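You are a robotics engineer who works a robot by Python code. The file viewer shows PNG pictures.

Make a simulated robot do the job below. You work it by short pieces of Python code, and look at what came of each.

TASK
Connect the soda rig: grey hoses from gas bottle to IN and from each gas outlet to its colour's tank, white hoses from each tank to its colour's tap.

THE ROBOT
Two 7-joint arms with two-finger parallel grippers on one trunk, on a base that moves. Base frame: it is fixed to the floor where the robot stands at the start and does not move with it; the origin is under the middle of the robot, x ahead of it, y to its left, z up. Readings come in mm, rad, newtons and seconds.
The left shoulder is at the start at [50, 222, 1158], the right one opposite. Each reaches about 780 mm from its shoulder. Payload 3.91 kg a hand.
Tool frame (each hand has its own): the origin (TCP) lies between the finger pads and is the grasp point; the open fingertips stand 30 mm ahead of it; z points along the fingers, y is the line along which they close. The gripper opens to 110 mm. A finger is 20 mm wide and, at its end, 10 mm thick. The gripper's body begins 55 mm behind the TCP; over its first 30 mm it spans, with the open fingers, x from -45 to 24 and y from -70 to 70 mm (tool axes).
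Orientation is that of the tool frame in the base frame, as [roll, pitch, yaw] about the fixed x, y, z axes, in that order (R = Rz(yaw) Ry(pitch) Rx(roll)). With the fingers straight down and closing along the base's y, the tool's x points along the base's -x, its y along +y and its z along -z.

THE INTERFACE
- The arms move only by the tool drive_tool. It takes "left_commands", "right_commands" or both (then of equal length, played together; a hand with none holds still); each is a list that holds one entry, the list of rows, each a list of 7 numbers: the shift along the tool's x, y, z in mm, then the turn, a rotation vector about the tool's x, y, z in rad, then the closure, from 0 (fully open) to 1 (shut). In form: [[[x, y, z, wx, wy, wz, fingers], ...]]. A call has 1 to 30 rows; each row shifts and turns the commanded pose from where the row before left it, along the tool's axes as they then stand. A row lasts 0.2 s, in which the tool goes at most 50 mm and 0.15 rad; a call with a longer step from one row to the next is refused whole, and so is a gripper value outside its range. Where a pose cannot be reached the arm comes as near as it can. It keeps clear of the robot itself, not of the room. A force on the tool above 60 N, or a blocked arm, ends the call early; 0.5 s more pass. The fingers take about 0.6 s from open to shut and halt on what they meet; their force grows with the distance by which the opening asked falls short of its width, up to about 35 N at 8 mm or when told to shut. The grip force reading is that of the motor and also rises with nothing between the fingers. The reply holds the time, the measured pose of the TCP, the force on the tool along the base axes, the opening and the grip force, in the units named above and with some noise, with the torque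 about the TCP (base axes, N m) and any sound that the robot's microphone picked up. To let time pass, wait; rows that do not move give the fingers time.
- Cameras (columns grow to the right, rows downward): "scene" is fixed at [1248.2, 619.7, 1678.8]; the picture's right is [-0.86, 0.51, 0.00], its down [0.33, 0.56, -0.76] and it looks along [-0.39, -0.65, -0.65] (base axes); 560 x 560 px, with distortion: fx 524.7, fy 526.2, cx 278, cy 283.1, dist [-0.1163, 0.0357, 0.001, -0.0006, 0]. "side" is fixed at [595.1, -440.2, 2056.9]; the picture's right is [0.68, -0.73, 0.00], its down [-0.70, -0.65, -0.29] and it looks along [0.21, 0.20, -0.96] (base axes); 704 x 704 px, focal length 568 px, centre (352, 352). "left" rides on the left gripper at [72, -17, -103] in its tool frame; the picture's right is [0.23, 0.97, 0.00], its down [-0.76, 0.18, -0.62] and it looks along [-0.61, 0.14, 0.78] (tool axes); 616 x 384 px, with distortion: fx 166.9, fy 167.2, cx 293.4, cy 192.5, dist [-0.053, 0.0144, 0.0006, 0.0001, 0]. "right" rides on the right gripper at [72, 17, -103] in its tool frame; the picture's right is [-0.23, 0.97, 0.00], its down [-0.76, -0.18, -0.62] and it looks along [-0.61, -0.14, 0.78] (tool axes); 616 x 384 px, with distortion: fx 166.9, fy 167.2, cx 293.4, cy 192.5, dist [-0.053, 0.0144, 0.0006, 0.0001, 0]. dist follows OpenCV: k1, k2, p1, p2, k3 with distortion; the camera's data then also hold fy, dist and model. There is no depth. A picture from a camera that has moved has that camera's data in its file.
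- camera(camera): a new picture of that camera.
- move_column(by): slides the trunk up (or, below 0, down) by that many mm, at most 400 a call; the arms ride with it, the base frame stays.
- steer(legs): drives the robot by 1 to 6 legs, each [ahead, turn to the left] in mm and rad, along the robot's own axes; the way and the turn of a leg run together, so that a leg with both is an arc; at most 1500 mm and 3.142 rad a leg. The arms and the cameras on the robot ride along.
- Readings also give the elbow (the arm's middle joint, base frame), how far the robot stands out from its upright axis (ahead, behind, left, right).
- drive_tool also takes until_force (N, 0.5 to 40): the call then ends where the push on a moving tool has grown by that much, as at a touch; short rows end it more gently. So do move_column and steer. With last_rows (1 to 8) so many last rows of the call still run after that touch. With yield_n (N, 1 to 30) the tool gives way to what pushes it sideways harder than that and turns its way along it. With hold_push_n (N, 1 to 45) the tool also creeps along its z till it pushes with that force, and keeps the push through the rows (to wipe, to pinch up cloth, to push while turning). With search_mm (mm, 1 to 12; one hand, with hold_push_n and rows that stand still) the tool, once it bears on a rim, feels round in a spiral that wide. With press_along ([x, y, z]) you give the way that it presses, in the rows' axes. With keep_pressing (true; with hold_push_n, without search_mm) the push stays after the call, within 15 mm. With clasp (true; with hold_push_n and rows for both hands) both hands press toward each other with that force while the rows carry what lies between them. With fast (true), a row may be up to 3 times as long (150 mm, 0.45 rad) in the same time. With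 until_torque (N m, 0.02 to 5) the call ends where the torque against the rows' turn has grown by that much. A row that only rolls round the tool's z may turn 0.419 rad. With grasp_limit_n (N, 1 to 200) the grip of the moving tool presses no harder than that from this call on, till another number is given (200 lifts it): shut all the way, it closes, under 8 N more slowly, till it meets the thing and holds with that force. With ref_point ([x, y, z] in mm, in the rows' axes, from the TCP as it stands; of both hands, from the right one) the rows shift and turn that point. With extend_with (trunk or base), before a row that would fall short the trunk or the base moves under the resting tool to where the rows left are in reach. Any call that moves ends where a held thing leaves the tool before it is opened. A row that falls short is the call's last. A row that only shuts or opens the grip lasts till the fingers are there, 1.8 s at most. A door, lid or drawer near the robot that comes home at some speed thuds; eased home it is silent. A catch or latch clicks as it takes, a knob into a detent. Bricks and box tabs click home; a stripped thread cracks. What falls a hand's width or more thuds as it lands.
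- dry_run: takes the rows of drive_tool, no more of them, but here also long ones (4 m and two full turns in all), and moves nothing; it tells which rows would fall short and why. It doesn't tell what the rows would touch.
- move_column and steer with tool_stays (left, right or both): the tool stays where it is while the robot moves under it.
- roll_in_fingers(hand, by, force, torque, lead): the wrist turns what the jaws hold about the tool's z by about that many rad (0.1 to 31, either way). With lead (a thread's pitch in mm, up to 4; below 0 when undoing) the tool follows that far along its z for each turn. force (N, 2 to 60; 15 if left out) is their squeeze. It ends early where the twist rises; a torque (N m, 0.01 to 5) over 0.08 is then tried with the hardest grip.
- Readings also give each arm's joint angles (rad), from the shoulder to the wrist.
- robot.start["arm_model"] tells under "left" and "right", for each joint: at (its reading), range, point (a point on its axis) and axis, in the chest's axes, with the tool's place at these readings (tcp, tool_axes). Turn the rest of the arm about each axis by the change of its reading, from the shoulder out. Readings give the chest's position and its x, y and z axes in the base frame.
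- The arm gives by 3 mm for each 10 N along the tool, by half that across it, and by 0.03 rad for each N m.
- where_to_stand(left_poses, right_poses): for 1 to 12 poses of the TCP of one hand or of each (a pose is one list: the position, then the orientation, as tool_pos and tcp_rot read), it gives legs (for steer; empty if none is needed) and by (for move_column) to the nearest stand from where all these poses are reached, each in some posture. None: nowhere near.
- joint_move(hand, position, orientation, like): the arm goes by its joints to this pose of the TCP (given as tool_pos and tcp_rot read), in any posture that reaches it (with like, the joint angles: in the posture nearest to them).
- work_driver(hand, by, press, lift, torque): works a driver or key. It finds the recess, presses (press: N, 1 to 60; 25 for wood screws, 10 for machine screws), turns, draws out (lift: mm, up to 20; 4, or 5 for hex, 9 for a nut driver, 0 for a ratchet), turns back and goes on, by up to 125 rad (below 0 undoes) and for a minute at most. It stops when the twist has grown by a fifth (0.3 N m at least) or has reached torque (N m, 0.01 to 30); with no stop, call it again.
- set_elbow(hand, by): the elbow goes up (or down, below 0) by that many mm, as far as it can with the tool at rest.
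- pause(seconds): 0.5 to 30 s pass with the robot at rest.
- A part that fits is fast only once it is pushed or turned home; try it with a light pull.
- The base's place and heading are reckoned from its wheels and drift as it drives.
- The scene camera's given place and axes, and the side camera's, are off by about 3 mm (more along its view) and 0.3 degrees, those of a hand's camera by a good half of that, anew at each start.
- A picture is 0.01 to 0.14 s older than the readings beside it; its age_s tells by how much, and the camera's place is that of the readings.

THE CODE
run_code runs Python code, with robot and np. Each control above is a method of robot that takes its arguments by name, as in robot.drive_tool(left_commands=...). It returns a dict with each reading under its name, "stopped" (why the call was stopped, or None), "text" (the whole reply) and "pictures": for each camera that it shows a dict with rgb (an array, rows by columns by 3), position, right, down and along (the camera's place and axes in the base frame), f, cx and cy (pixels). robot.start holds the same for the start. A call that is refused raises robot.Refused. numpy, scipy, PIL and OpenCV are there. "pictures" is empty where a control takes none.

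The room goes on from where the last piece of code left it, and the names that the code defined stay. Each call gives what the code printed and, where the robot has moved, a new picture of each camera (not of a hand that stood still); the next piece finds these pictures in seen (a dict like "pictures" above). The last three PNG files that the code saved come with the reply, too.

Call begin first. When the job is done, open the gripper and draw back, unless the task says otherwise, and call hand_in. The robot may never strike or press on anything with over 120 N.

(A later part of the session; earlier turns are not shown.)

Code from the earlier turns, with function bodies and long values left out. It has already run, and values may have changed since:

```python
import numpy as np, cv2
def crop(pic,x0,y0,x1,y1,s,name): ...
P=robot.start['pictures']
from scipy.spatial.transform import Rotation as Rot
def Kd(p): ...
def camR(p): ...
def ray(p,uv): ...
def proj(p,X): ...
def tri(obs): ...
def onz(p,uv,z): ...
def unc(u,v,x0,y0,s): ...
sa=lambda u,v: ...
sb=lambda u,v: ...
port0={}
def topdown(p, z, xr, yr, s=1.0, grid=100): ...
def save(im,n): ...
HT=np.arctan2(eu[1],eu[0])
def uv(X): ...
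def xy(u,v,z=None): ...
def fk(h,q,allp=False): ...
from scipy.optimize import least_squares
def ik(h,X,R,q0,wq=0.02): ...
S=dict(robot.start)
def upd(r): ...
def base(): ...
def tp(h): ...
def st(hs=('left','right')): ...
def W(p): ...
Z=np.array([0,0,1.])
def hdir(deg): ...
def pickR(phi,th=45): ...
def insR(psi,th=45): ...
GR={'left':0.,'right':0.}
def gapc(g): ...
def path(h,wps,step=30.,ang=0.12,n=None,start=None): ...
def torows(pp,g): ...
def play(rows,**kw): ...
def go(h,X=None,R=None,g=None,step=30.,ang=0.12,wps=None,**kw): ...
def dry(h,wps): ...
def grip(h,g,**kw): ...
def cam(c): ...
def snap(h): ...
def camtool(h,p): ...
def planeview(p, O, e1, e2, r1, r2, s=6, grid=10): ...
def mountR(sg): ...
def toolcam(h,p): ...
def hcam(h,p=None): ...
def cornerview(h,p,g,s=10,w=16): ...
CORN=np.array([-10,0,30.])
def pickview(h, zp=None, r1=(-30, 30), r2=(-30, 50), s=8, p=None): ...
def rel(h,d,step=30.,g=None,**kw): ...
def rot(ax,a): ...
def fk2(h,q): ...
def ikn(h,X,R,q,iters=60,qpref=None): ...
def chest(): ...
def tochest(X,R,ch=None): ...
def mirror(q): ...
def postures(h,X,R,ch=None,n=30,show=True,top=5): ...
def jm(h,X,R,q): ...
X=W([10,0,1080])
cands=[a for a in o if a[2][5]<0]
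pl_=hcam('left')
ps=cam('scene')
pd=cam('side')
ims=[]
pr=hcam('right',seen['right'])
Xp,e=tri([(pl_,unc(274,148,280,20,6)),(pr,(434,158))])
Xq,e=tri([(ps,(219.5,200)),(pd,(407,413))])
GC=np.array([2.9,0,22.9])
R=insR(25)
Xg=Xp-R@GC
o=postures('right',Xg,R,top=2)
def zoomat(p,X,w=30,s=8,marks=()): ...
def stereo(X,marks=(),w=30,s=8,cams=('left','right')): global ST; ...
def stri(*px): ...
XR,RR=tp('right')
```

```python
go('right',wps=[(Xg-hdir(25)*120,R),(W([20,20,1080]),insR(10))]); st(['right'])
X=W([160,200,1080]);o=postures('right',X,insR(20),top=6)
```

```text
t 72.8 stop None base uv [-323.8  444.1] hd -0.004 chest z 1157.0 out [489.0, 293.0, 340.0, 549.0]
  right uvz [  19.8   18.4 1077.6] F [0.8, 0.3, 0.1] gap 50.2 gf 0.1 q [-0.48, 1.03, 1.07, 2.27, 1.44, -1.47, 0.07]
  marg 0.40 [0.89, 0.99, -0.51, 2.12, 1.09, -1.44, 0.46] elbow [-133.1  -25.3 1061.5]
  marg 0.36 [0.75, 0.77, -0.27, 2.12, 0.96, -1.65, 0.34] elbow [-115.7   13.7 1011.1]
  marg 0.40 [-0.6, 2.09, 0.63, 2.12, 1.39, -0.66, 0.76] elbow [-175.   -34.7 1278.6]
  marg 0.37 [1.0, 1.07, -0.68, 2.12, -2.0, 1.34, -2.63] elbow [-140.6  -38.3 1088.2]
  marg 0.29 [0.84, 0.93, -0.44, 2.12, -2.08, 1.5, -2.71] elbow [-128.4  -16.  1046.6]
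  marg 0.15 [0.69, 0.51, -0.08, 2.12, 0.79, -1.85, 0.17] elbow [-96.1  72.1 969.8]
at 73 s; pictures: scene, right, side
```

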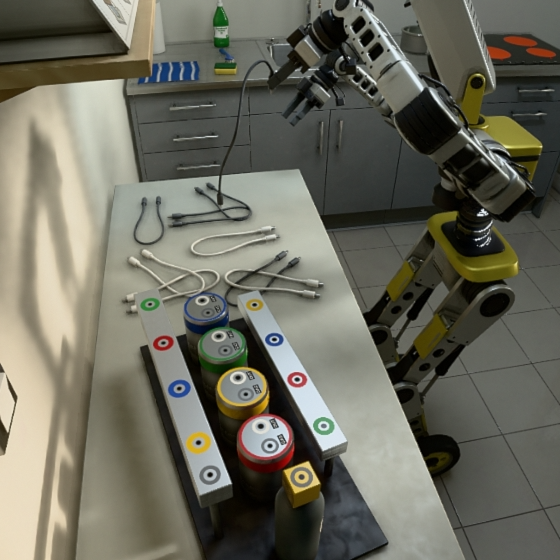

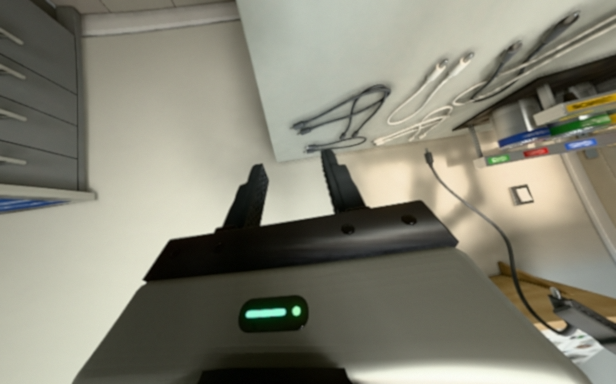

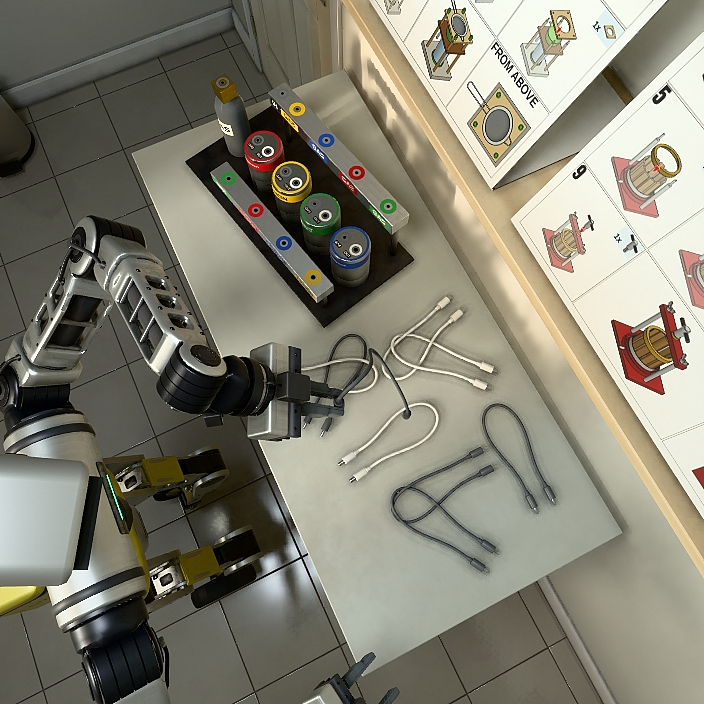

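```python
jm('right',W([190,220,1080]),insR(20),[1.15,0.8,-0.85,1.95,1.1,-1.3,0.55]); st(['right'])
R=insR(25)
go('right',wps=[(Xg-hdir(25)*70,R),(Xg-hdir(25)*30,R)]); upd(robot.pause(seconds=1)); st(['right'])
XR,RR=tp('right')
save(stereo(Xp,[Xp+Z*14,Xp,Xp-Z*14]+[XR+RR@[x,y,29] for x in(-9,9) for y in(-26,26)],w=36),'a.png')
```

```text
t 76.9 stop None base uv [-323.8  444.1] hd -0.004 chest z 1153.3 out [555.0, 293.0, 339.0, 543.0]
  right uvz [ 188.8  219.6 1080.5] F [0.0, 0.6, 0.1] gap 50.2 gf 0.1 q [1.35, 1.06, -1.09, 2.0, 1.18, -1.21, 0.58]
t 79.8 stop None base uv [-323.8  444.1] hd -0.004 chest z 1157.2 out [598.0, 293.0, 340.0, 452.0]
  right uvz [ 231.9  353.4 1041.7] F [-0.2, -1.2, -0.2] gap 50.2 gf 0.0 q [1.32, 0.64, -1.19, 1.8, 0.94, -1.21, 0.7]
at 80 s; pictures: scene, right, side, a.png
```

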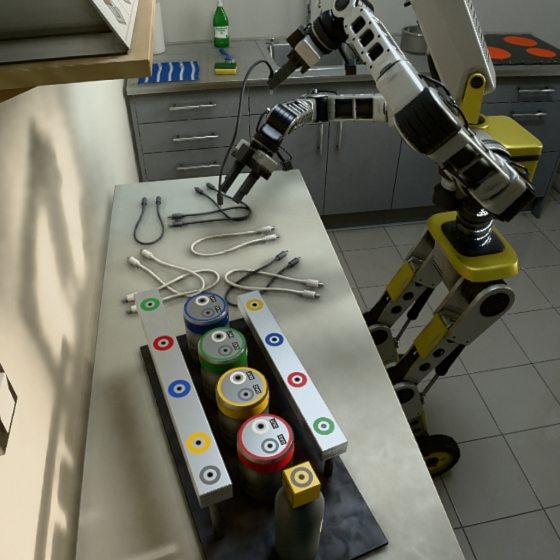

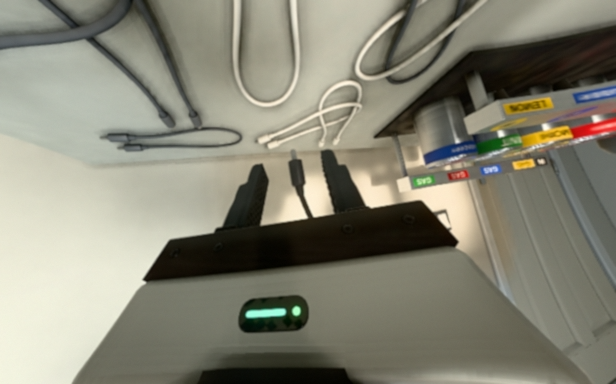

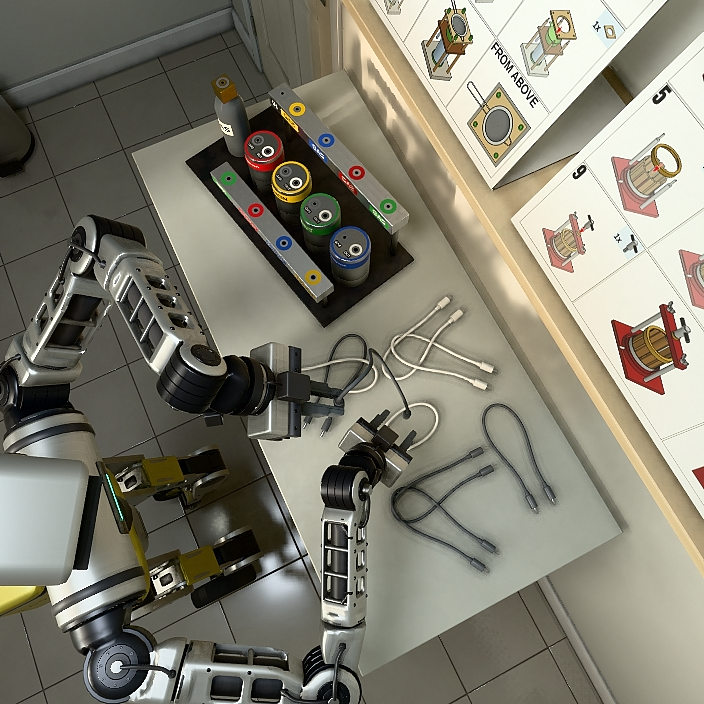

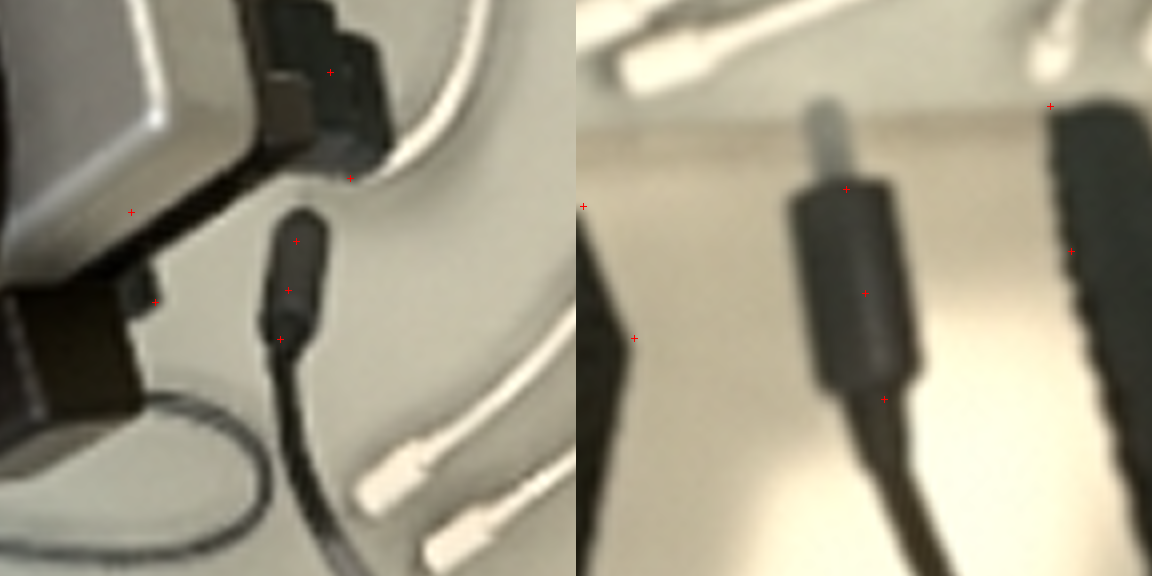

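```python
Xp,e=stri((295,283),(855,290));print(uv(Xp),e)
Xg=Xp-R@GC
go('right',Xg,R,step=10,g=gapc(36)); upd(robot.pause(seconds=0.5))
XR,RR=tp('right')
a=stereo(Xp,[Xp+Z*14,Xp,Xp-Z*14]+[XR+RR@[x,y,29] for x in(-9,9) for y in(-19,19)],w=36)
save(a,'a.png')
```

```text
[ 272.   372.6 1022.4] [np.float64(1.3520482081295802), np.float64(1.3520482081297427)]
at 81 s; pictures: scene, right, side, a.png
```

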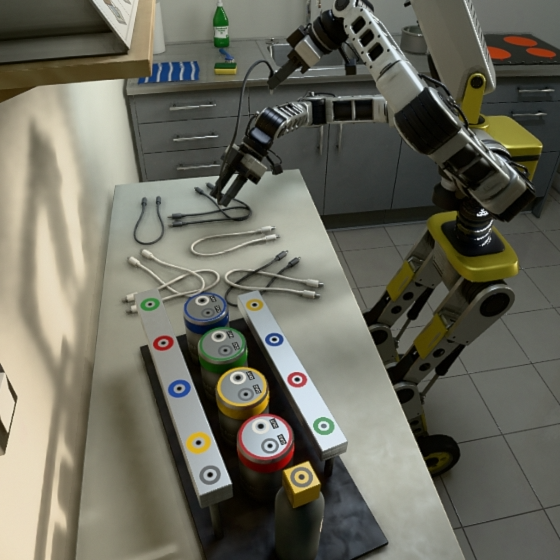

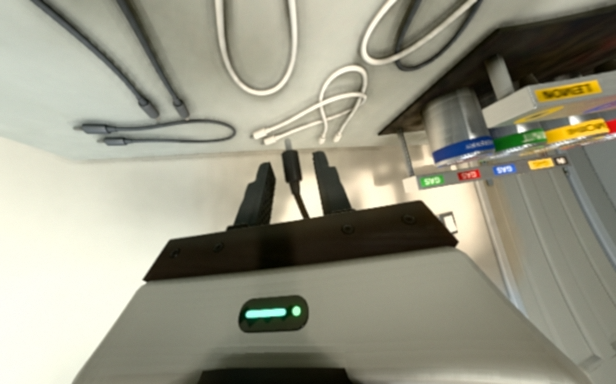

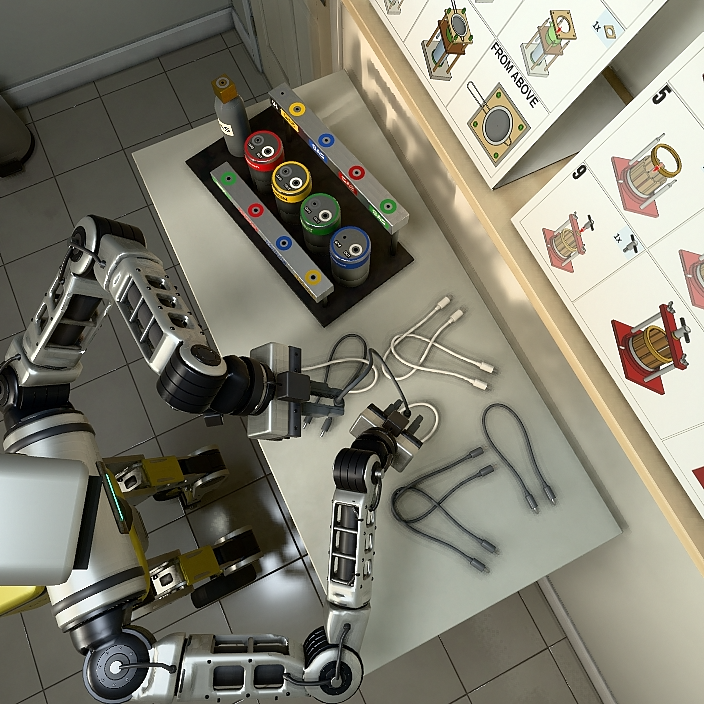

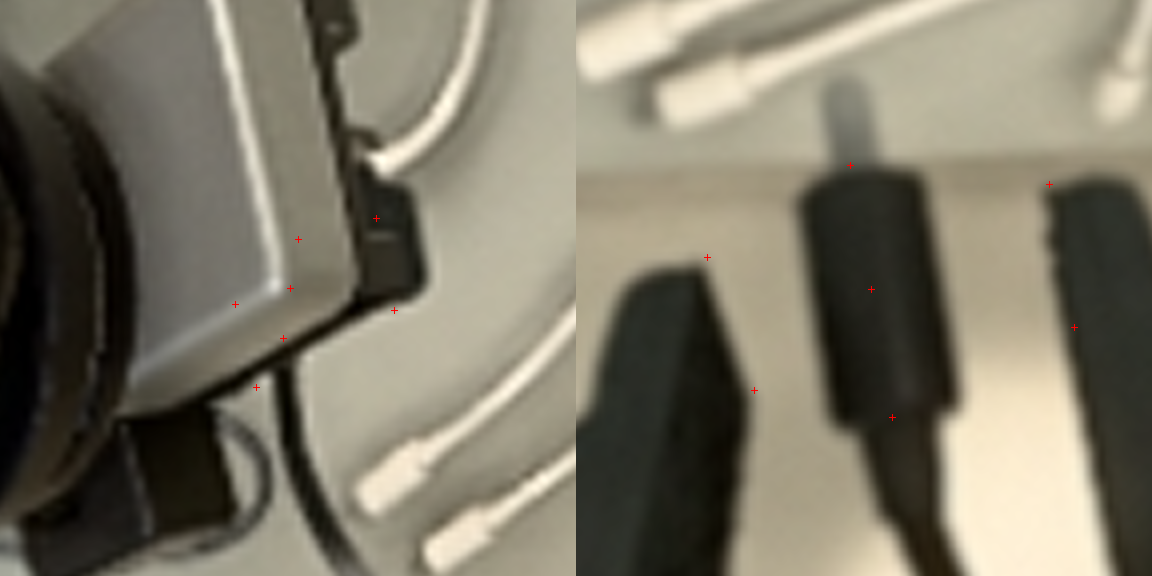

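```python
rel('right',Z*2.5); grip('right',1.0); st(['right'])
def go2(XL,RL,XR,RR,step=25.,ang=0.1,**kw):
    n=max(len(path('left',[(XL,RL)],step,ang)),len(path('right',[(XR,RR)],step,ang)))-1
    return play({'left':torows(path('left',[(XL,RL)],n=n),GR['left']),'right':torows(path('right',[(XR,RR)],n=n),GR['right'])},**kw)
go2(W([230,520,1150]),insR(-40),W([230,370,1130]),insR(40)); st()
XL,RL=tp('left');XR,RR=tp('right')
sT=np.array([1,0,1.])/np.sqrt(2)
SH={'left':CORN+np.array([1,0,-1.])/np.sqrt(2)*6.5+sT*19,'right':np.array([10,0,30.])+sT*4.5}
def pm(h):
    X,R=tp(h); return [X+R@(SH[h]+sT*d) for d in (-27,0,12)]
save(stereo(pm('left')[1],pm('left'),w=36),'a.png'); STL=ST
save(stereo(pm('right')[1],pm('right'),w=36),'b.png'); STR=ST
```

```text
t 82.7 stop None base uv [-323.8  444.1] hd -0.004 chest z 1157.2 out [618.0, 293.0, 340.0, 430.0]
  right uvz [ 260.8  367.6 1042.6] F [0.5, -0.2, 0.5] gap 12.5 gf 35.4 q [1.34, 0.55, -1.2, 1.66, 0.94, -1.19, 0.64]
t 85.2 stop None base uv [-323.8  444.2] hd -0.004 chest z 1157.2 out [588.0, 293.0, 457.0, 446.0]
  left uvz [ 229.2  518.6 1150.8] F [-0.6, 0.2, -0.4] gap 13.3 gf 34.9 q [1.79, 0.67, -1.45, 1.66, -1.63, 1.06, -2.78]
  right uvz [ 227.8  369.8 1130.9] F [0.0, -0.8, 0.5] gap 12.5 gf 35.3 q [1.49, 0.59, -1.1, 1.67, 1.28, -1.27, 0.33]
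at 85 s; pictures: scene, right, left, side, a.png, b.png
```

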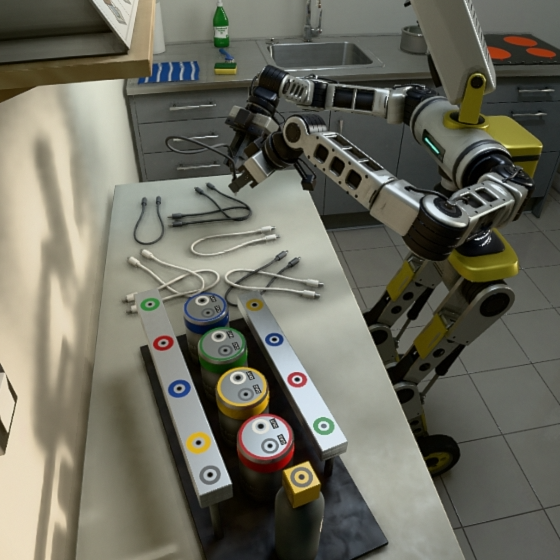

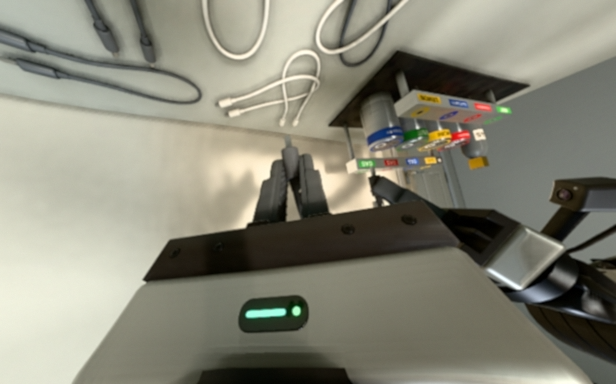

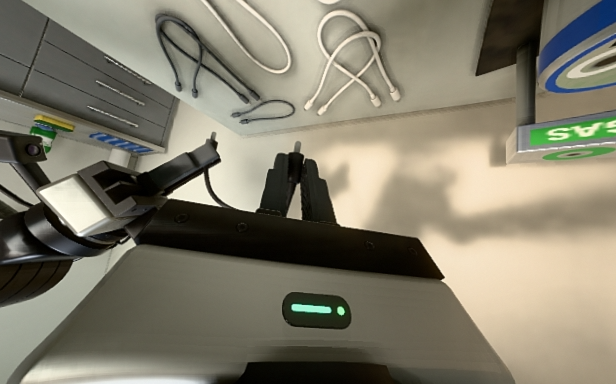

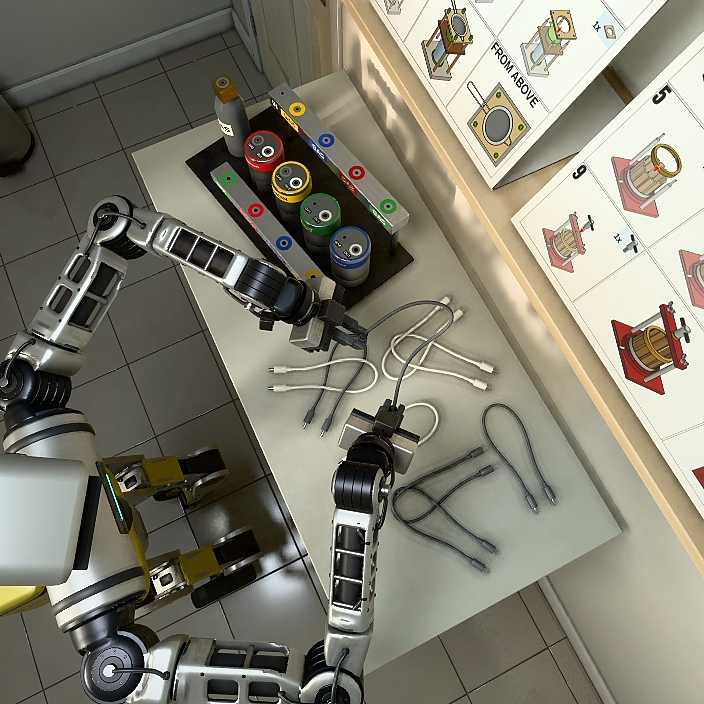

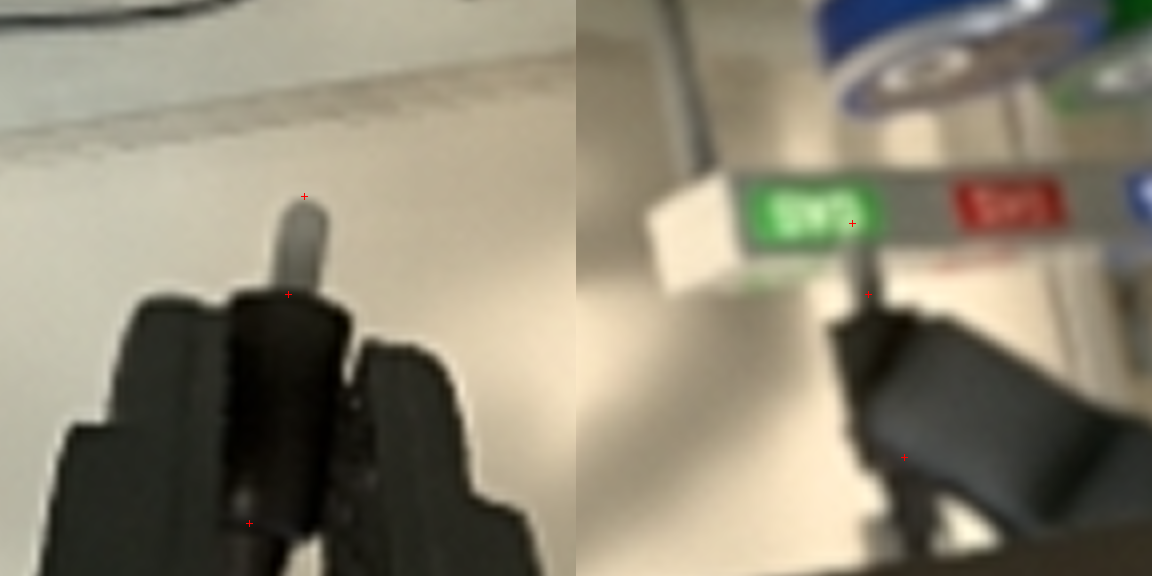

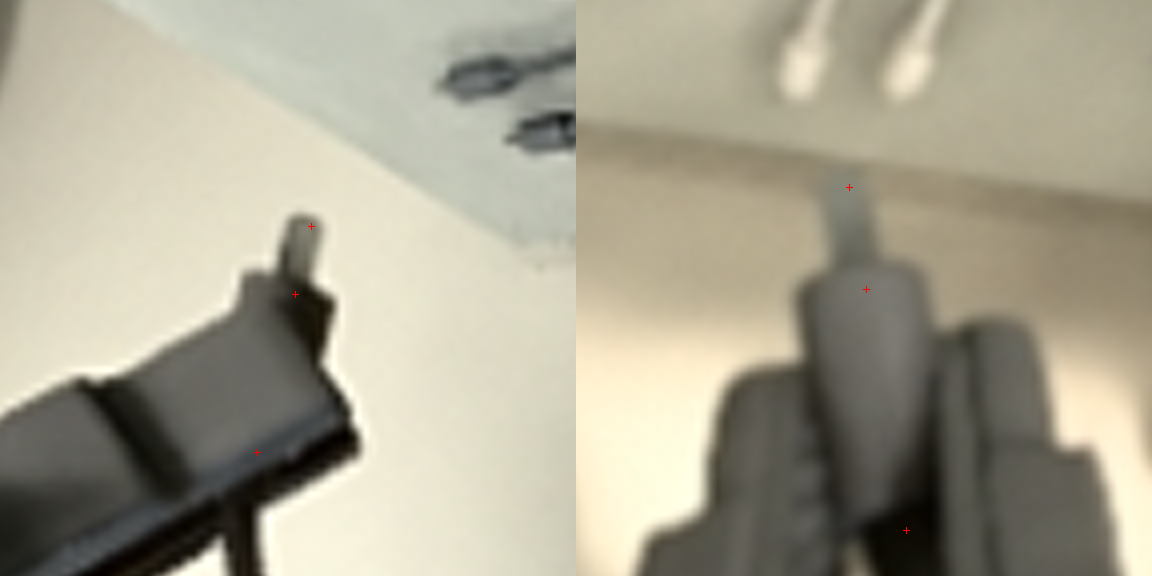

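```python
SH['left']=SH['left']-sT*1.3
go2(W([200,540,1270]),insR(-25),W([200,350,1270]),insR(25))
def relocate(u,v,hd=0.):
    b=base(); cu,cv=uv(b[:2]); d=np.array([u-cu,v-cv]); L=np.linalg.norm(d); a=np.arctan2(d[1],d[0]); h0=b[2]-HT
    wrap=lambda x:(x+np.pi)%(2*np.pi)-np.pi
    if abs(wrap(a))>np.radians(100): a=wrap(a+np.pi); L=-L
    r=upd(robot.steer(legs=[[0,float(wrap(a-h0))],[float(L),0],[0,float(wrap(hd-a))]]))
    if r['stopped']: print('STOPPED',r['stopped'])
relocate(-325,1080); st()
```

```text
t 98.4 stop None base uv [-331.8 1073.2] hd 0.003 chest z 1158.4 out [561.0, 293.0, 448.0, 428.0]
  left uvz [ 196.1 1177.1 1270.4] F [-0.2, -0.7, -0.6] gap 13.3 gf 35.0 q [2.06, 0.63, -1.41, 1.6, -1.59, 1.34, -2.53]
  right uvz [ 198.3  986.2 1269.7] F [0.3, -0.3, -0.3] gap 12.5 gf 34.8 q [1.8, 0.52, -1.03, 1.58, 1.32, -1.58, 0.59]
at 98 s; pictures: scene, right, left, side
```

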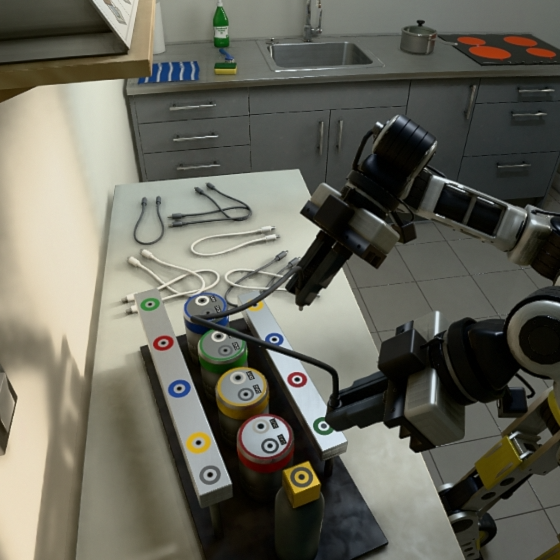

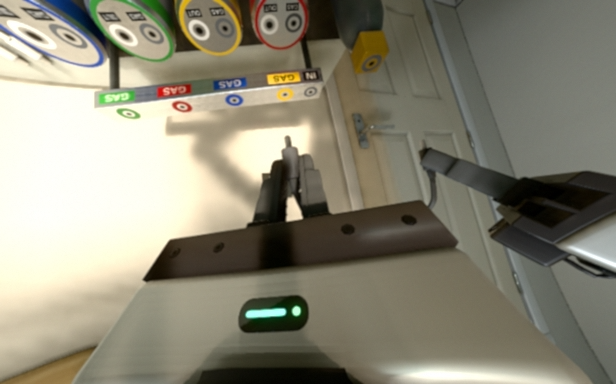

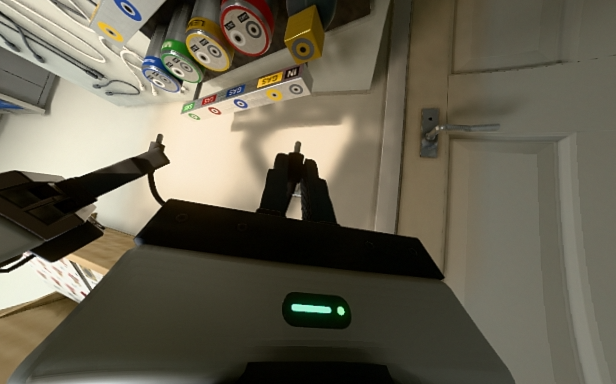

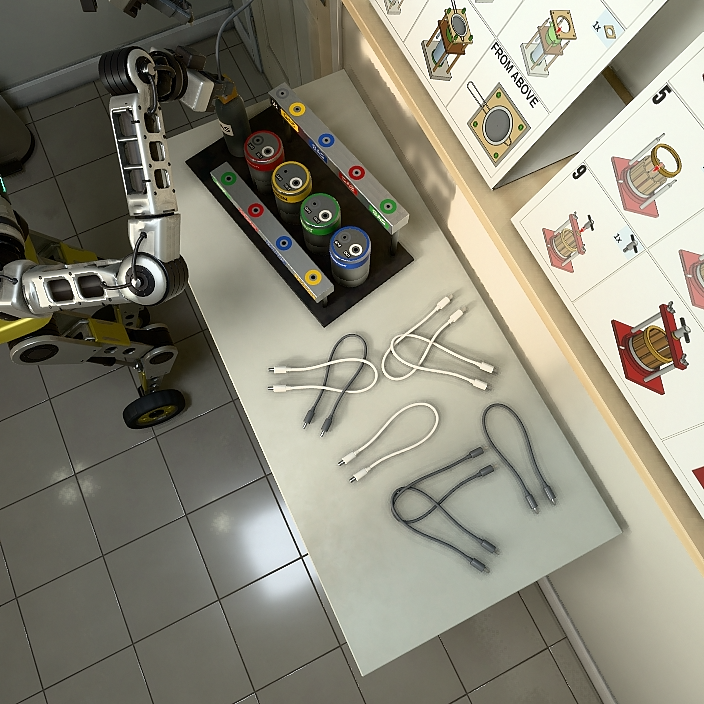

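```python
names=list(port0)
c0=np.mean([port0[k] for k in ['Rg','Ro','Yg','Yo','Gg','Go','Bg','Bo']],0)
bd=sum(port0[a]-port0[b] for a,b in [('gY','gG'),('tG','tY'),('Rg','Bg'),('Ro','Bo')])[:2]; bd/=np.linalg.norm(bd)
RY=np.arctan2(-bd[0],bd[1]); print('rig yaw',RY,np.degrees(RY-HT))
Rr=Rot.from_euler('z',RY).as_matrix()
for k in names: print(k,Rr.T@(port0[k]-c0))
pL=hcam('left');pR=hcam('right')
ims=[]
for p in (pL,pR):
    ims.append(np.hstack([planeview(p,port0[k]+Z*4,-Rr[:,1],Rr[:,0],(-30,30),(-30,30),4) for k in ['bottle','IN','gY','Rg','Ro']]))
save(np.vstack(ims),'a.png')
```

```text
rig yaw -0.13984502393691314 12.881991958299837
bottle [ -0.6 270.5  80.3]
IN [ 97.3 202.5  40.9]
gY [ 97.5 150.4  40.7]
gB [97.4 50.3 40.3]
gR [ 97.4 -50.2  40.4]
gG [  97.4 -150.4   39.8]
tG [-97.9 150.5 -30.1]
tR [-97.5  50.4 -30.3]
tB [-97.9 -50.5 -30.6]
tY [ -97.7 -150.   -30.6]
Rg [  0.1 168.7   0.5]
Ro [  0.  132.1   0.2]
Yg [-0.  68.7  0.5]
Yo [ 0.1 31.9  0.1]
Gg [ -0.1 -32.    0.1]
Go [ -0.2 -68.2  -0. ]
Bg [  -0.1 -132.4   -0.6]
Bo [   0.1 -168.8   -0.9]
at 98 s; pictures: a.png
```

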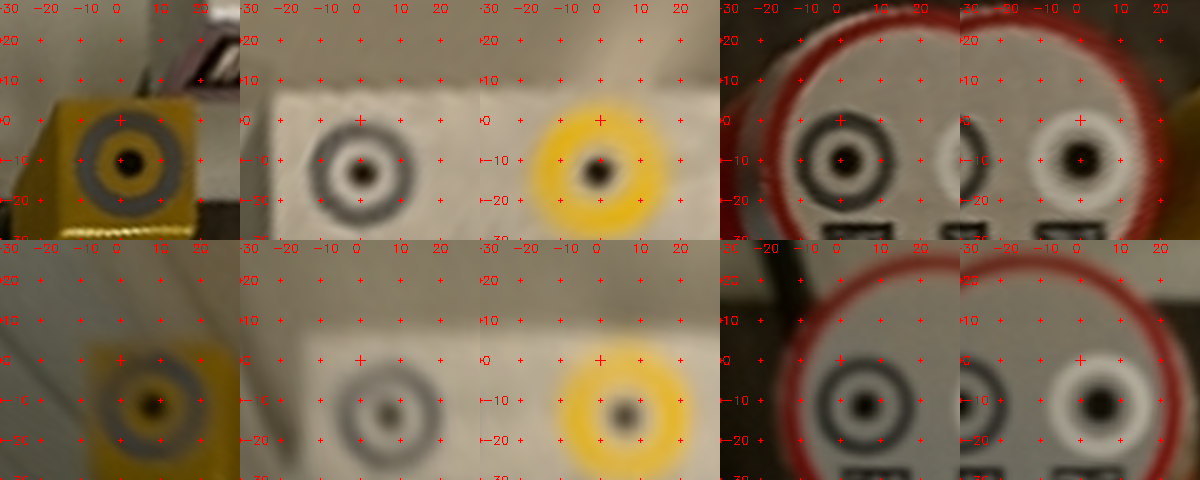

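```python
RIG={'bottle':(0,270,80),'IN':(97.3,202,40),'gY':(97.3,150,40),'gB':(97.3,50,40),'gR':(97.3,-50,40),'gG':(97.3,-150,40),
'tG':(-97.3,150,-30),'tR':(-97.3,50,-30),'tB':(-97.3,-50,-30),'tY':(-97.3,-150,-30)}
for c,b in zip('RYGB',(150,50,-50,-150)): RIG[c+'g']=(0,b+18.2,0); RIG[c+'o']=(0,b-18.2,0)
RIG={k:np.array(v,float) for k,v in RIG.items()}
rigp=np.array([c0[0],c0[1],c0[2]+4,RY]); rig_fix=np.array([c0[0],c0[1],c0[2],RY])
def port(k,rp=None):
    rp=rigp if rp is None else rp
    return rp[:3]+rot([0,0,1],rp[3])@RIG[k]
SC=2.0
yy,xx=np.mgrid[-31:32,-31:32]; rr_=np.hypot(xx,yy)/SC
RINGS=[((rr_>=a)&(rr_<a+1)).astype(np.float32) for a in range(0,15)]
def detect(p,k,rp=None,win=8):
    Xk=port(k,rp); w=win+17
    q=proj(p,Xk); H,Wd=p['rgb'].shape[:2]
    if (Xk-p['position'])@p['along']<=20 or not(12<q[0]<Wd-12 and 10<q[1]<H-10): return None
    e1=np.array([0,-1.,0]);e2=np.array([1.,0,0])
    im=planeview(p,Xk,e1,e2,(-w,w+.1),(-w-.1,w),SC,grid=0).astype(np.float32)
    n=0;s1=0;s2=0;betw=0;means=[]
    for Kk in RINGS:
        m=cv2.filter2D(im,-1,Kk);m2=cv2.filter2D(im*im,-1,Kk);nk=Kk.sum()
        n+=nk;s1=s1+m;s2=s2+m2;betw=betw+m*m/nk;means.append((m/nk).mean(2))
    tot=(s2-s1*s1/n).sum(2);ex=(betw-s1*s1/n).sum(2);sc=ex/(tot+n*20)
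    sc[means[1]>means[6]*0.93]*=0.3
    c=int(w*SC);d=int(win*SC);sub=sc[c-d:c+d+1,c-d:c+d+1];i,j=np.unravel_index(sub.argmax(),sub.shape);i+=c-d;j+=c-d
    def par(a,b,c_): dn=a-2*b+c_; return 0 if dn>=0 else np.clip(.5*(a-c_)/dn,-1,1)
    di=par(sc[i-1,j],sc[i,j],sc[i+1,j]);dj=par(sc[i,j-1],sc[i,j],sc[i,j+1])
    Xd=Xk+e1*((j+dj)/SC-w)+e2*(w-(i+di)/SC)
    return proj(p,Xd),float(sc[i,j]),Xd-Xk
USED=set()
def regrig(ps_,win=8,thr=0.6,fixz=False,keys=None,verbose=True,rp0=None):
    rp0=rigp if rp0 is None else rp0; obs=[]
    for p in ps_:
        for k in (keys or RIG):
            if k in USED: continue
            d=detect(p,k,rp0,win)
            if d and d[1]>thr: obs.append((p,k,d[0],d[1]))
    if len(obs)<2: print('too few',[(o[1],round(o[3],2)) for o in obs]); return None
    def f(x): return np.r_[np.concatenate([proj(p,port(k,x))-q for p,k,q,s in obs]),(x[2]-rp0[2])*(5 if fixz else 0.05),(x[3]-rp0[3])*20]
    s=least_squares(f,rp0,loss='soft_l1',f_scale=0.3,x_scale=[1,1,1,.01])
    if verbose: print('n',len(obs),'rig uvz',uv(s.x[:3]),'yaw %.2f'%np.degrees(s.x[3]-HT),'rms %.2f'%np.sqrt(np.mean(s.fun[:-2]**2)),[(o[1],round(o[3],2)) for o in obs])
    return s.x
print(uv(rigp[:3]))
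for p in (pL,pR):
    x=regrig([p],win=16); x=regrig([p],win=5,rp0=x)
for p in (P['side'],P['scene']): regrig([p],win=6)
rigp=regrig([pL,pR],win=6,rp0=x)
```

```text
[ 305.3  890.1 1019.5]
n 15 rig uvz [ 299.6  884.2 1014.6] yaw 13.06 rms 0.06 [('bottle', 0.91), ('IN', 0.91), ('gY', 0.93), ('gB', 0.91), ('gR', 0.84), ('tB', 0.77), ('tY', 0.86), ('Rg', 0.93), ('Ro', 0.96), ('Yg', 0.92), ('Yo', 0.96), ('Gg', 0.81), ('Go', 0.96), ('Bg', 0.7), ('Bo', 0.91)]
n 14 rig uvz [ 299.6  884.2 1014.6] yaw 13.06 rms 0.06 [('bottle', 0.91), ('IN', 0.92), ('gY', 0.93), ('gB', 0.92), ('gR', 0.84), ('tY', 0.86), ('Rg', 0.93), ('Ro', 0.97), ('Yg', 0.91), ('Yo', 0.97), ('Gg', 0.81), ('Go', 0.96), ('Bg', 0.71), ('Bo', 0.92)]
n 14 rig uvz [ 297.9  883.7 1015.8] yaw 12.77 rms 0.12 [('bottle', 0.8), ('IN', 0.77), ('gY', 0.92), ('gB', 0.91), ('gR', 0.87), ('gG', 0.8), ('Rg', 0.92), ('Ro', 0.97), ('Yg', 0.91), ('Yo', 0.96), ('Gg', 0.91), ('Go', 0.97), ('Bg', 0.9), ('Bo', 0.96)]
n 14 rig uvz [ 297.9  883.6 1015.8] yaw 12.77 rms 0.11 [('bottle', 0.81), ('IN', 0.76), ('gY', 0.92), ('gB', 0.92), ('gR', 0.87), ('gG', 0.8), ('Rg', 0.93), ('Ro', 0.97), ('Yg', 0.91), ('Yo', 0.97), ('Gg', 0.93), ('Go', 0.97), ('Bg', 0.91), ('Bo', 0.96)]
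n 18 rig uvz [ 302.2  887.4 1019.9] yaw 12.73 rms 0.05 [('bottle', 0.88), ('IN', 0.9), ('gY', 0.95), ('gB', 0.95), ('gR', 0.96), ('gG', 0.95), ('tG', 0.92), ('tR', 0.95), ('tB', 0.95), ('tY', 0.97), ('Rg', 0.83), ('Ro', 0.91), ('Yg', 0.8), ('Yo', 0.93), ('Gg', 0.86), ('Go', 0.94), ('Bg', 0.86), ('Bo', 0.93)]
n 18 rig uvz [ 307.2  891.  1016.9] yaw 12.96 rms 0.14 [('bottle', 0.91), ('IN', 0.93), ('gY', 0.96), ('gB', 0.96), ('gR', 0.96), ('gG', 0.95), ('tG', 0.95), ('tR', 0.95), ('tB', 0.95), ('tY', 0.95), ('Rg', 0.92), ('Ro', 0.96), ('Yg', 0.91), ('Yo', 0.97), ('Gg', 0.92), ('Go', 0.97), ('Bg', 0.89), ('Bo', 0.96)]
n 28 rig uvz [ 298.8  883.7 1014.7] yaw 12.76 rms 0.43 [('bottle', 0.89), ('IN', 0.91), ('gY', 0.92), ('gB', 0.92), ('gR', 0.84), ('tY', 0.86), ('Rg', 0.92), ('Ro', 0.96), ('Yg', 0.92), ('Yo', 0.97), ('Gg', 0.82), ('Go', 0.95), ('Bg', 0.71), ('Bo', 0.91), ('bottle', 0.81), ('IN', 0.76), ('gY', 0.92), ('gB', 0.92), ('gR', 0.88), ('gG', 0.81), ('Rg', 0.93), ('Ro', 0.97), ('Yg', 0.92), ('Yo', 0.97), ('Gg', 0.93), ('Go', 0.97), ('Bg', 0.91), ('Bo', 0.96)]
at 98 s; pictures: none, as the robot has not moved
```

```python
SD={'left':sT.copy(),'right':sT.copy()}
STEM=12.
def tipT(h): return SH[h]+SD[h]*STEM
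def hoverpose(h,k,R,hgt,rp=None): return port(k,rp)+Z*hgt-R@tipT(h)
def pm(h):
    X,R=tp(h); return [X+R@(SH[h]+SD[h]*d) for d in (-27,0,STEM)]
RP={}
def look(h,k,w=30,s=8,other=True,thr=0.7):
    # own and other hand camera, each registered to the rig; marks: plug model (red), port axis (green)
    global ST
    p=hcam(h); x=regrig([p],win=6,thr=thr,verbose=False)
    if x is None: x=rigp
    RP[h]=x; X,R=tp(h); tip=X+R@tipT(h); d=tip-port(k,x)
    hh=R[:,2].copy();hh[2]=0;hh/=np.linalg.norm(hh)
    print('tip-port fwd %.1f left %.1f up %.1f'%(d@hh,d@np.cross(Z,hh),d[2]),' rig',uv(x[:3]))
    ps_=[p]
    if other:
        o='left' if h=='right' else 'right'; q=hcam(o); y=regrig([q],win=6,thr=thr,verbose=False)
        if y is not None:
            Rd=rot([0,0,1],x[3]-y[3]); q['position']=x[:3]+Rd@(q['position']-y[:3])
            for a in('right','down','along'): q[a]=Rd@q[a]
        ps_.append(q)
    ims=[];ST=[]
    for q in ps_:
        im,f=zoomat(q,tip,w,s,pm(h)); im=(255*(im/255.)**0.7).astype(np.uint8)
        c=proj(q,tip); x0,y0=int(round(c[0]))-w,int(round(c[1]))-w
        for m in (port(k,x),port(k,x)+Z*d[2]):
            a=(proj(q,m)-[x0,y0]+.5)*s-.5; cv2.drawMarker(im,(int(round(a[0])),int(round(a[1]))),(0,255,0),cv2.MARKER_TILTED_CROSS,7,1)
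        ims.append(im);ST.append((q,f,2*w*s))
    return np.hstack(ims)
R=insR(28)
XR=hoverpose('right','IN',R,15)
go2(W([270,1290,1200]),insR(-35),XR+Z*60,R)
go('right',XR,R,step=15); st()
save(look('right','IN',w=36),'a.png')
```

```text
t 102.2 stop None base uv [-331.8 1073.2] hd 0.003 chest z 1155.6 out [701.0, 293.0, 487.0, 306.0]
  left uvz [ 252.3 1266.6 1213.5] F [0.3, -0.7, -0.4] gap 13.3 gf 35.2 q [1.8, 0.78, -1.27, 1.45, -1.56, 1.27, -3.0]
  right uvz [ 339.2 1094.  1115.5] F [0.3, -1.0, 0.3] gap 12.5 gf 34.4 q [1.58, 0.1, -1.2, 0.94, 1.11, -1.14, 0.35]
tip-port fwd 1.2 left -3.6 up 15.2  rig [ 297.5  885.1 1015.5]
at 102 s; pictures: scene, right, left, side, a.png
```

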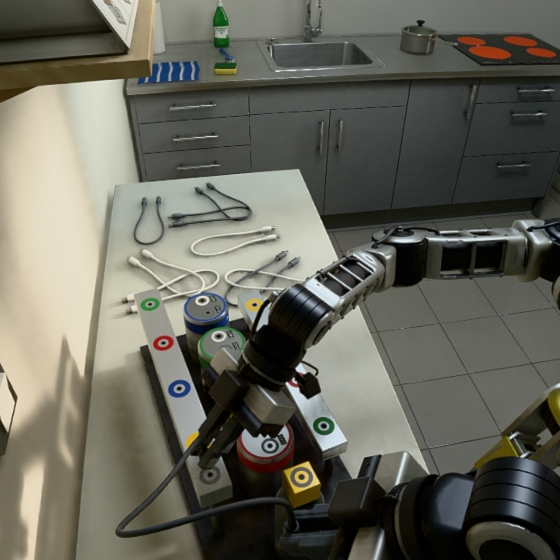

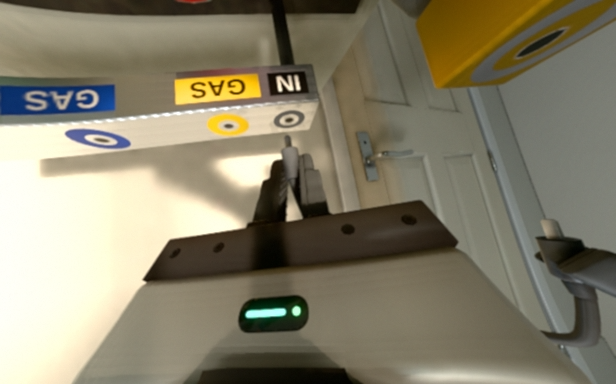

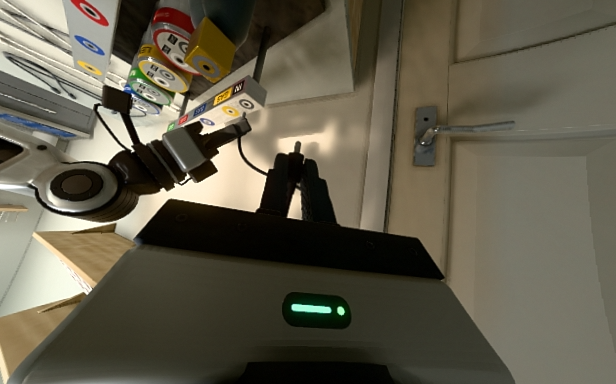

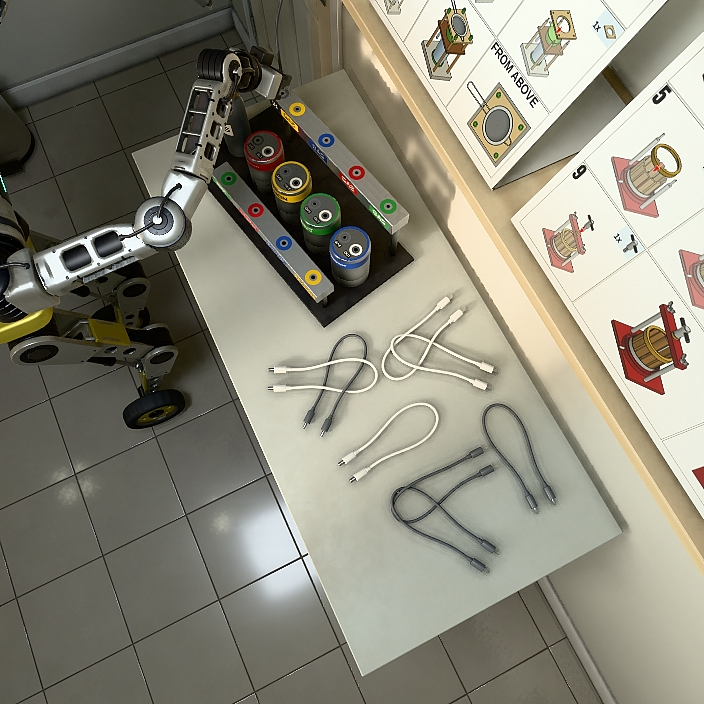

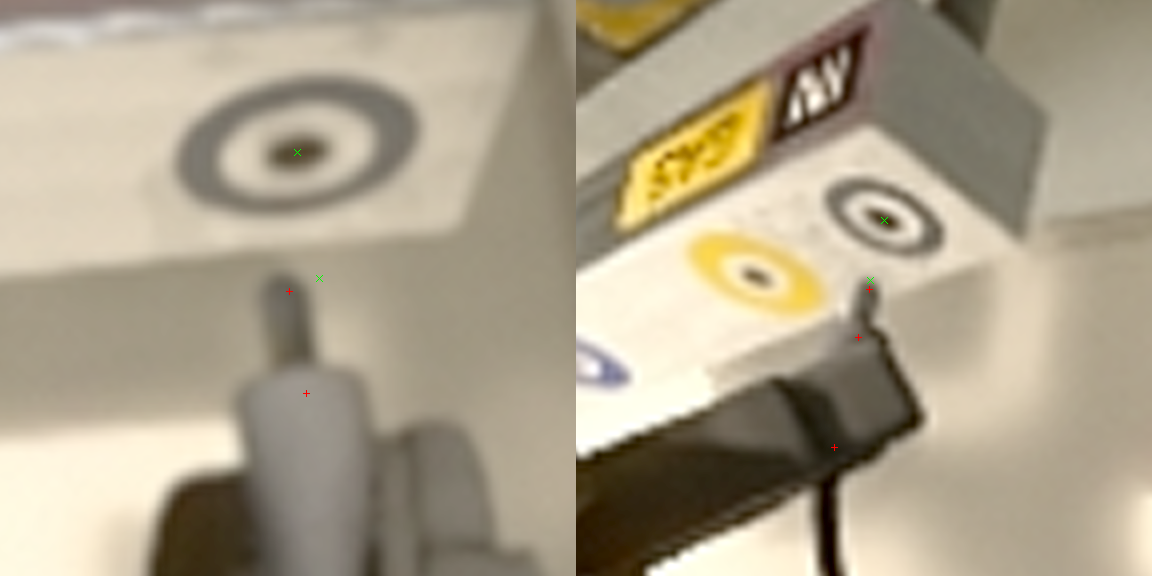

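```python
def settip(h,*px):
    Xt,e=stri(*px); X,R=tp(h); t=R.T@(Xt-X); d=t-tipT(h)
    print('tip shift: along %.1f lateral %.1f depth %.1f'%(d@SD[h],d[1],d@np.cross([0,1,0],SD[h])),np.round(e,1)); return d
d=settip('right',(286,279),(871,283))
SH['right']=SH['right']+d
def align(h,k,hgt,step=8):
    X,R=tp(h); return rel(h,port(k,RP[h])+Z*hgt-(X+R@tipT(h)),step=step)
align('right','IN',5)
save(look('right','IN',w=24,s=12),'a.png')
```

```text
tip shift: along 1.5 lateral -0.1 depth -0.2 [0. 0.]
tip-port fwd 0.7 left 0.4 up 3.8  rig [ 297.6  884.1 1016.7]
at 103 s; pictures: scene, right, side, a.png
```

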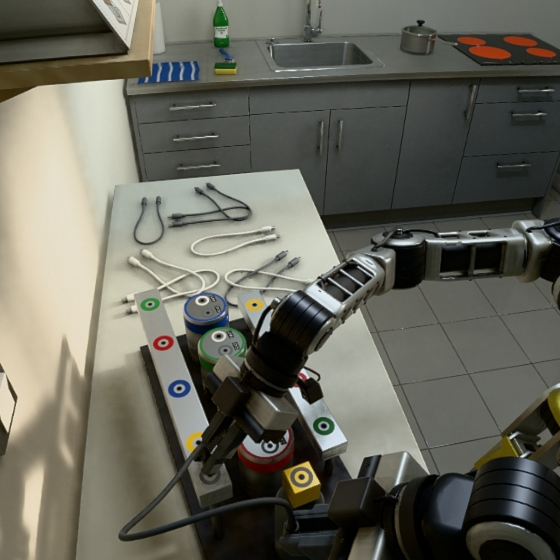

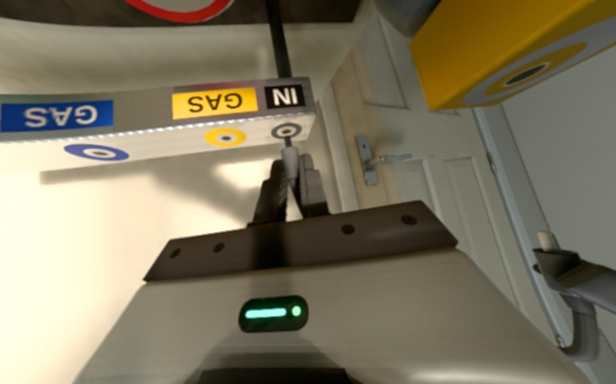

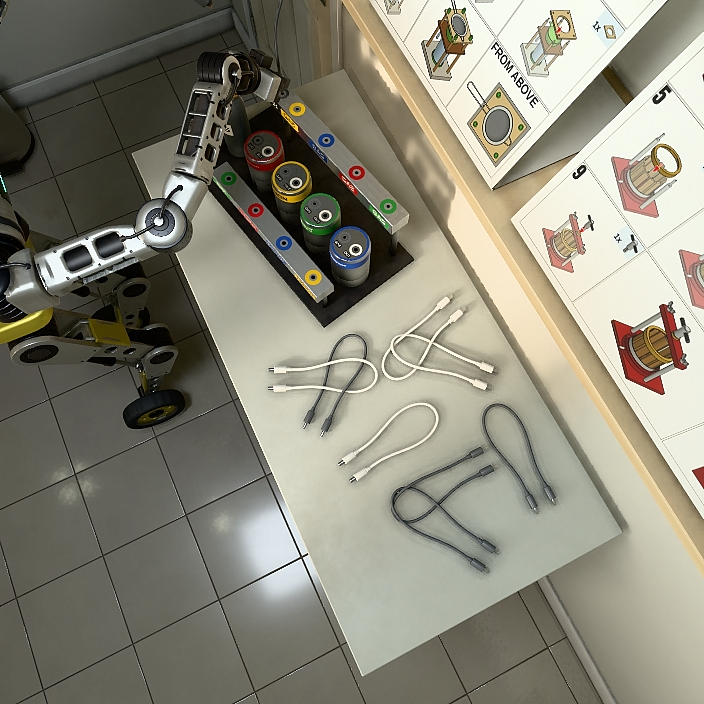

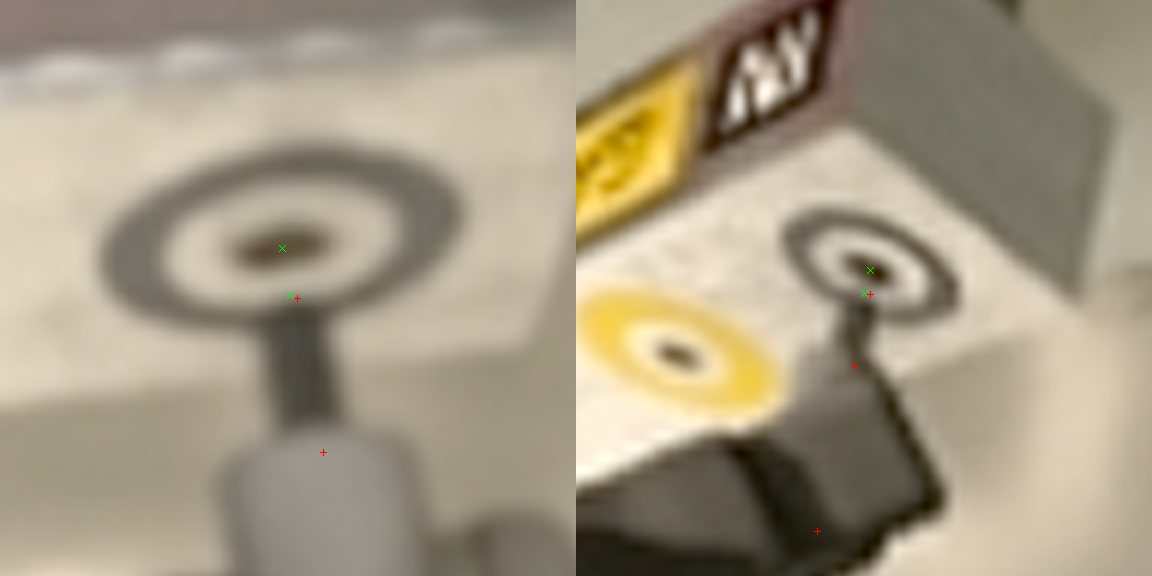

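```python
def stepw(h,d,hold=2,**kw):
    X,R=tp(h)
    return play({h:[[float(a) for a in np.r_[R.T@np.array(d,float),0,0,0,GR[h]]]]+[[0,0,0,0,0,0,GR[h]]]*hold},**kw)
def extra(r):
    return [l for l in r['text'].split('\n') if not any(l.startswith(a) for a in('clock','left_','right_','trunk','robot x','stands','chest','left joints','right joints'))]
def pushlog(h,k,n=20,dz=1.5,fmax=15):
    for i in range(n):
        r=stepw(h,-Z*dz); X,R=tp(h); F=np.array(S[h+'_ft_force'])
        print('up %.1f'%((X+R@tipT(h))-port(k,RP[h]))[2],F,S[h+'_ft_torque'],S[h+'_finger_gap'],extra(r))
        if F[2]>fmax or np.hypot(F[0],F[1])>10 or r['stopped']: break
pushlog('right','IN',n=16)
save(look('right','IN',w=24,s=12),'a.png')
```

```text
up 2.2 [0.3 0.  0.1] [0.01, 0.01, -0.02] 12.5 []
up 0.4 [ 0.6 -0.2  0.9] [-0.01, 0.0, 0.03] 12.5 []
up -2.4 [ 0.  -0.2 -0.5] [0.0, -0.01, -0.02] 12.5 []
up -1.5 [-0.7 -0.6  0.1] [-0.02, 0.03, -0.02] 12.5 []
up -3.3 [-0.3  1.   0.7] [-0.02, 0.0, 0.0] 12.5 []
up -4.8 [1.9 1.4 1.6] [0.06, -0.04, -0.02] 12.5 []
up -6.1 [0.3 2.  3.5] [0.07, -0.05, 0.0] 12.5 []
up -6.9 [-1.   1.9  3. ] [0.08, 0.0, 0.01] 12.5 []
up -8.0 [2.  1.1 4.4] [0.06, -0.13, -0.01] 12.5 []
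up -8.4 [-0.2  2.1  5. ] [0.1, -0.07, 0.04] 12.5 []
up -7.9 [2.6 1.5 8.2] [0.13, -0.17, 0.0] 12.5 []
up -8.3 [-0.7  1.1  9.4] [0.03, -0.13, -0.01] 12.5 []
up -10.8 [-0.8  1.3  9.5] [0.04, -0.13, 0.03] 12.5 []
up -11.2 [-0.1 -0.6 11.4] [0.02, -0.1, 0.01] 12.5 []
up -10.3 [ 0.5  0.9 12.8] [0.08, -0.09, 0.01] 12.5 []
up -13.4 [ 1.   1.7 10.6] [0.11, -0.15, -0.02] 12.5 ['heard: snap']
tip-port fwd 0.7 left 0.8 up -13.7  rig [ 297.   884.5 1017. ]
at 114 s; pictures: scene, right, side, a.png
```

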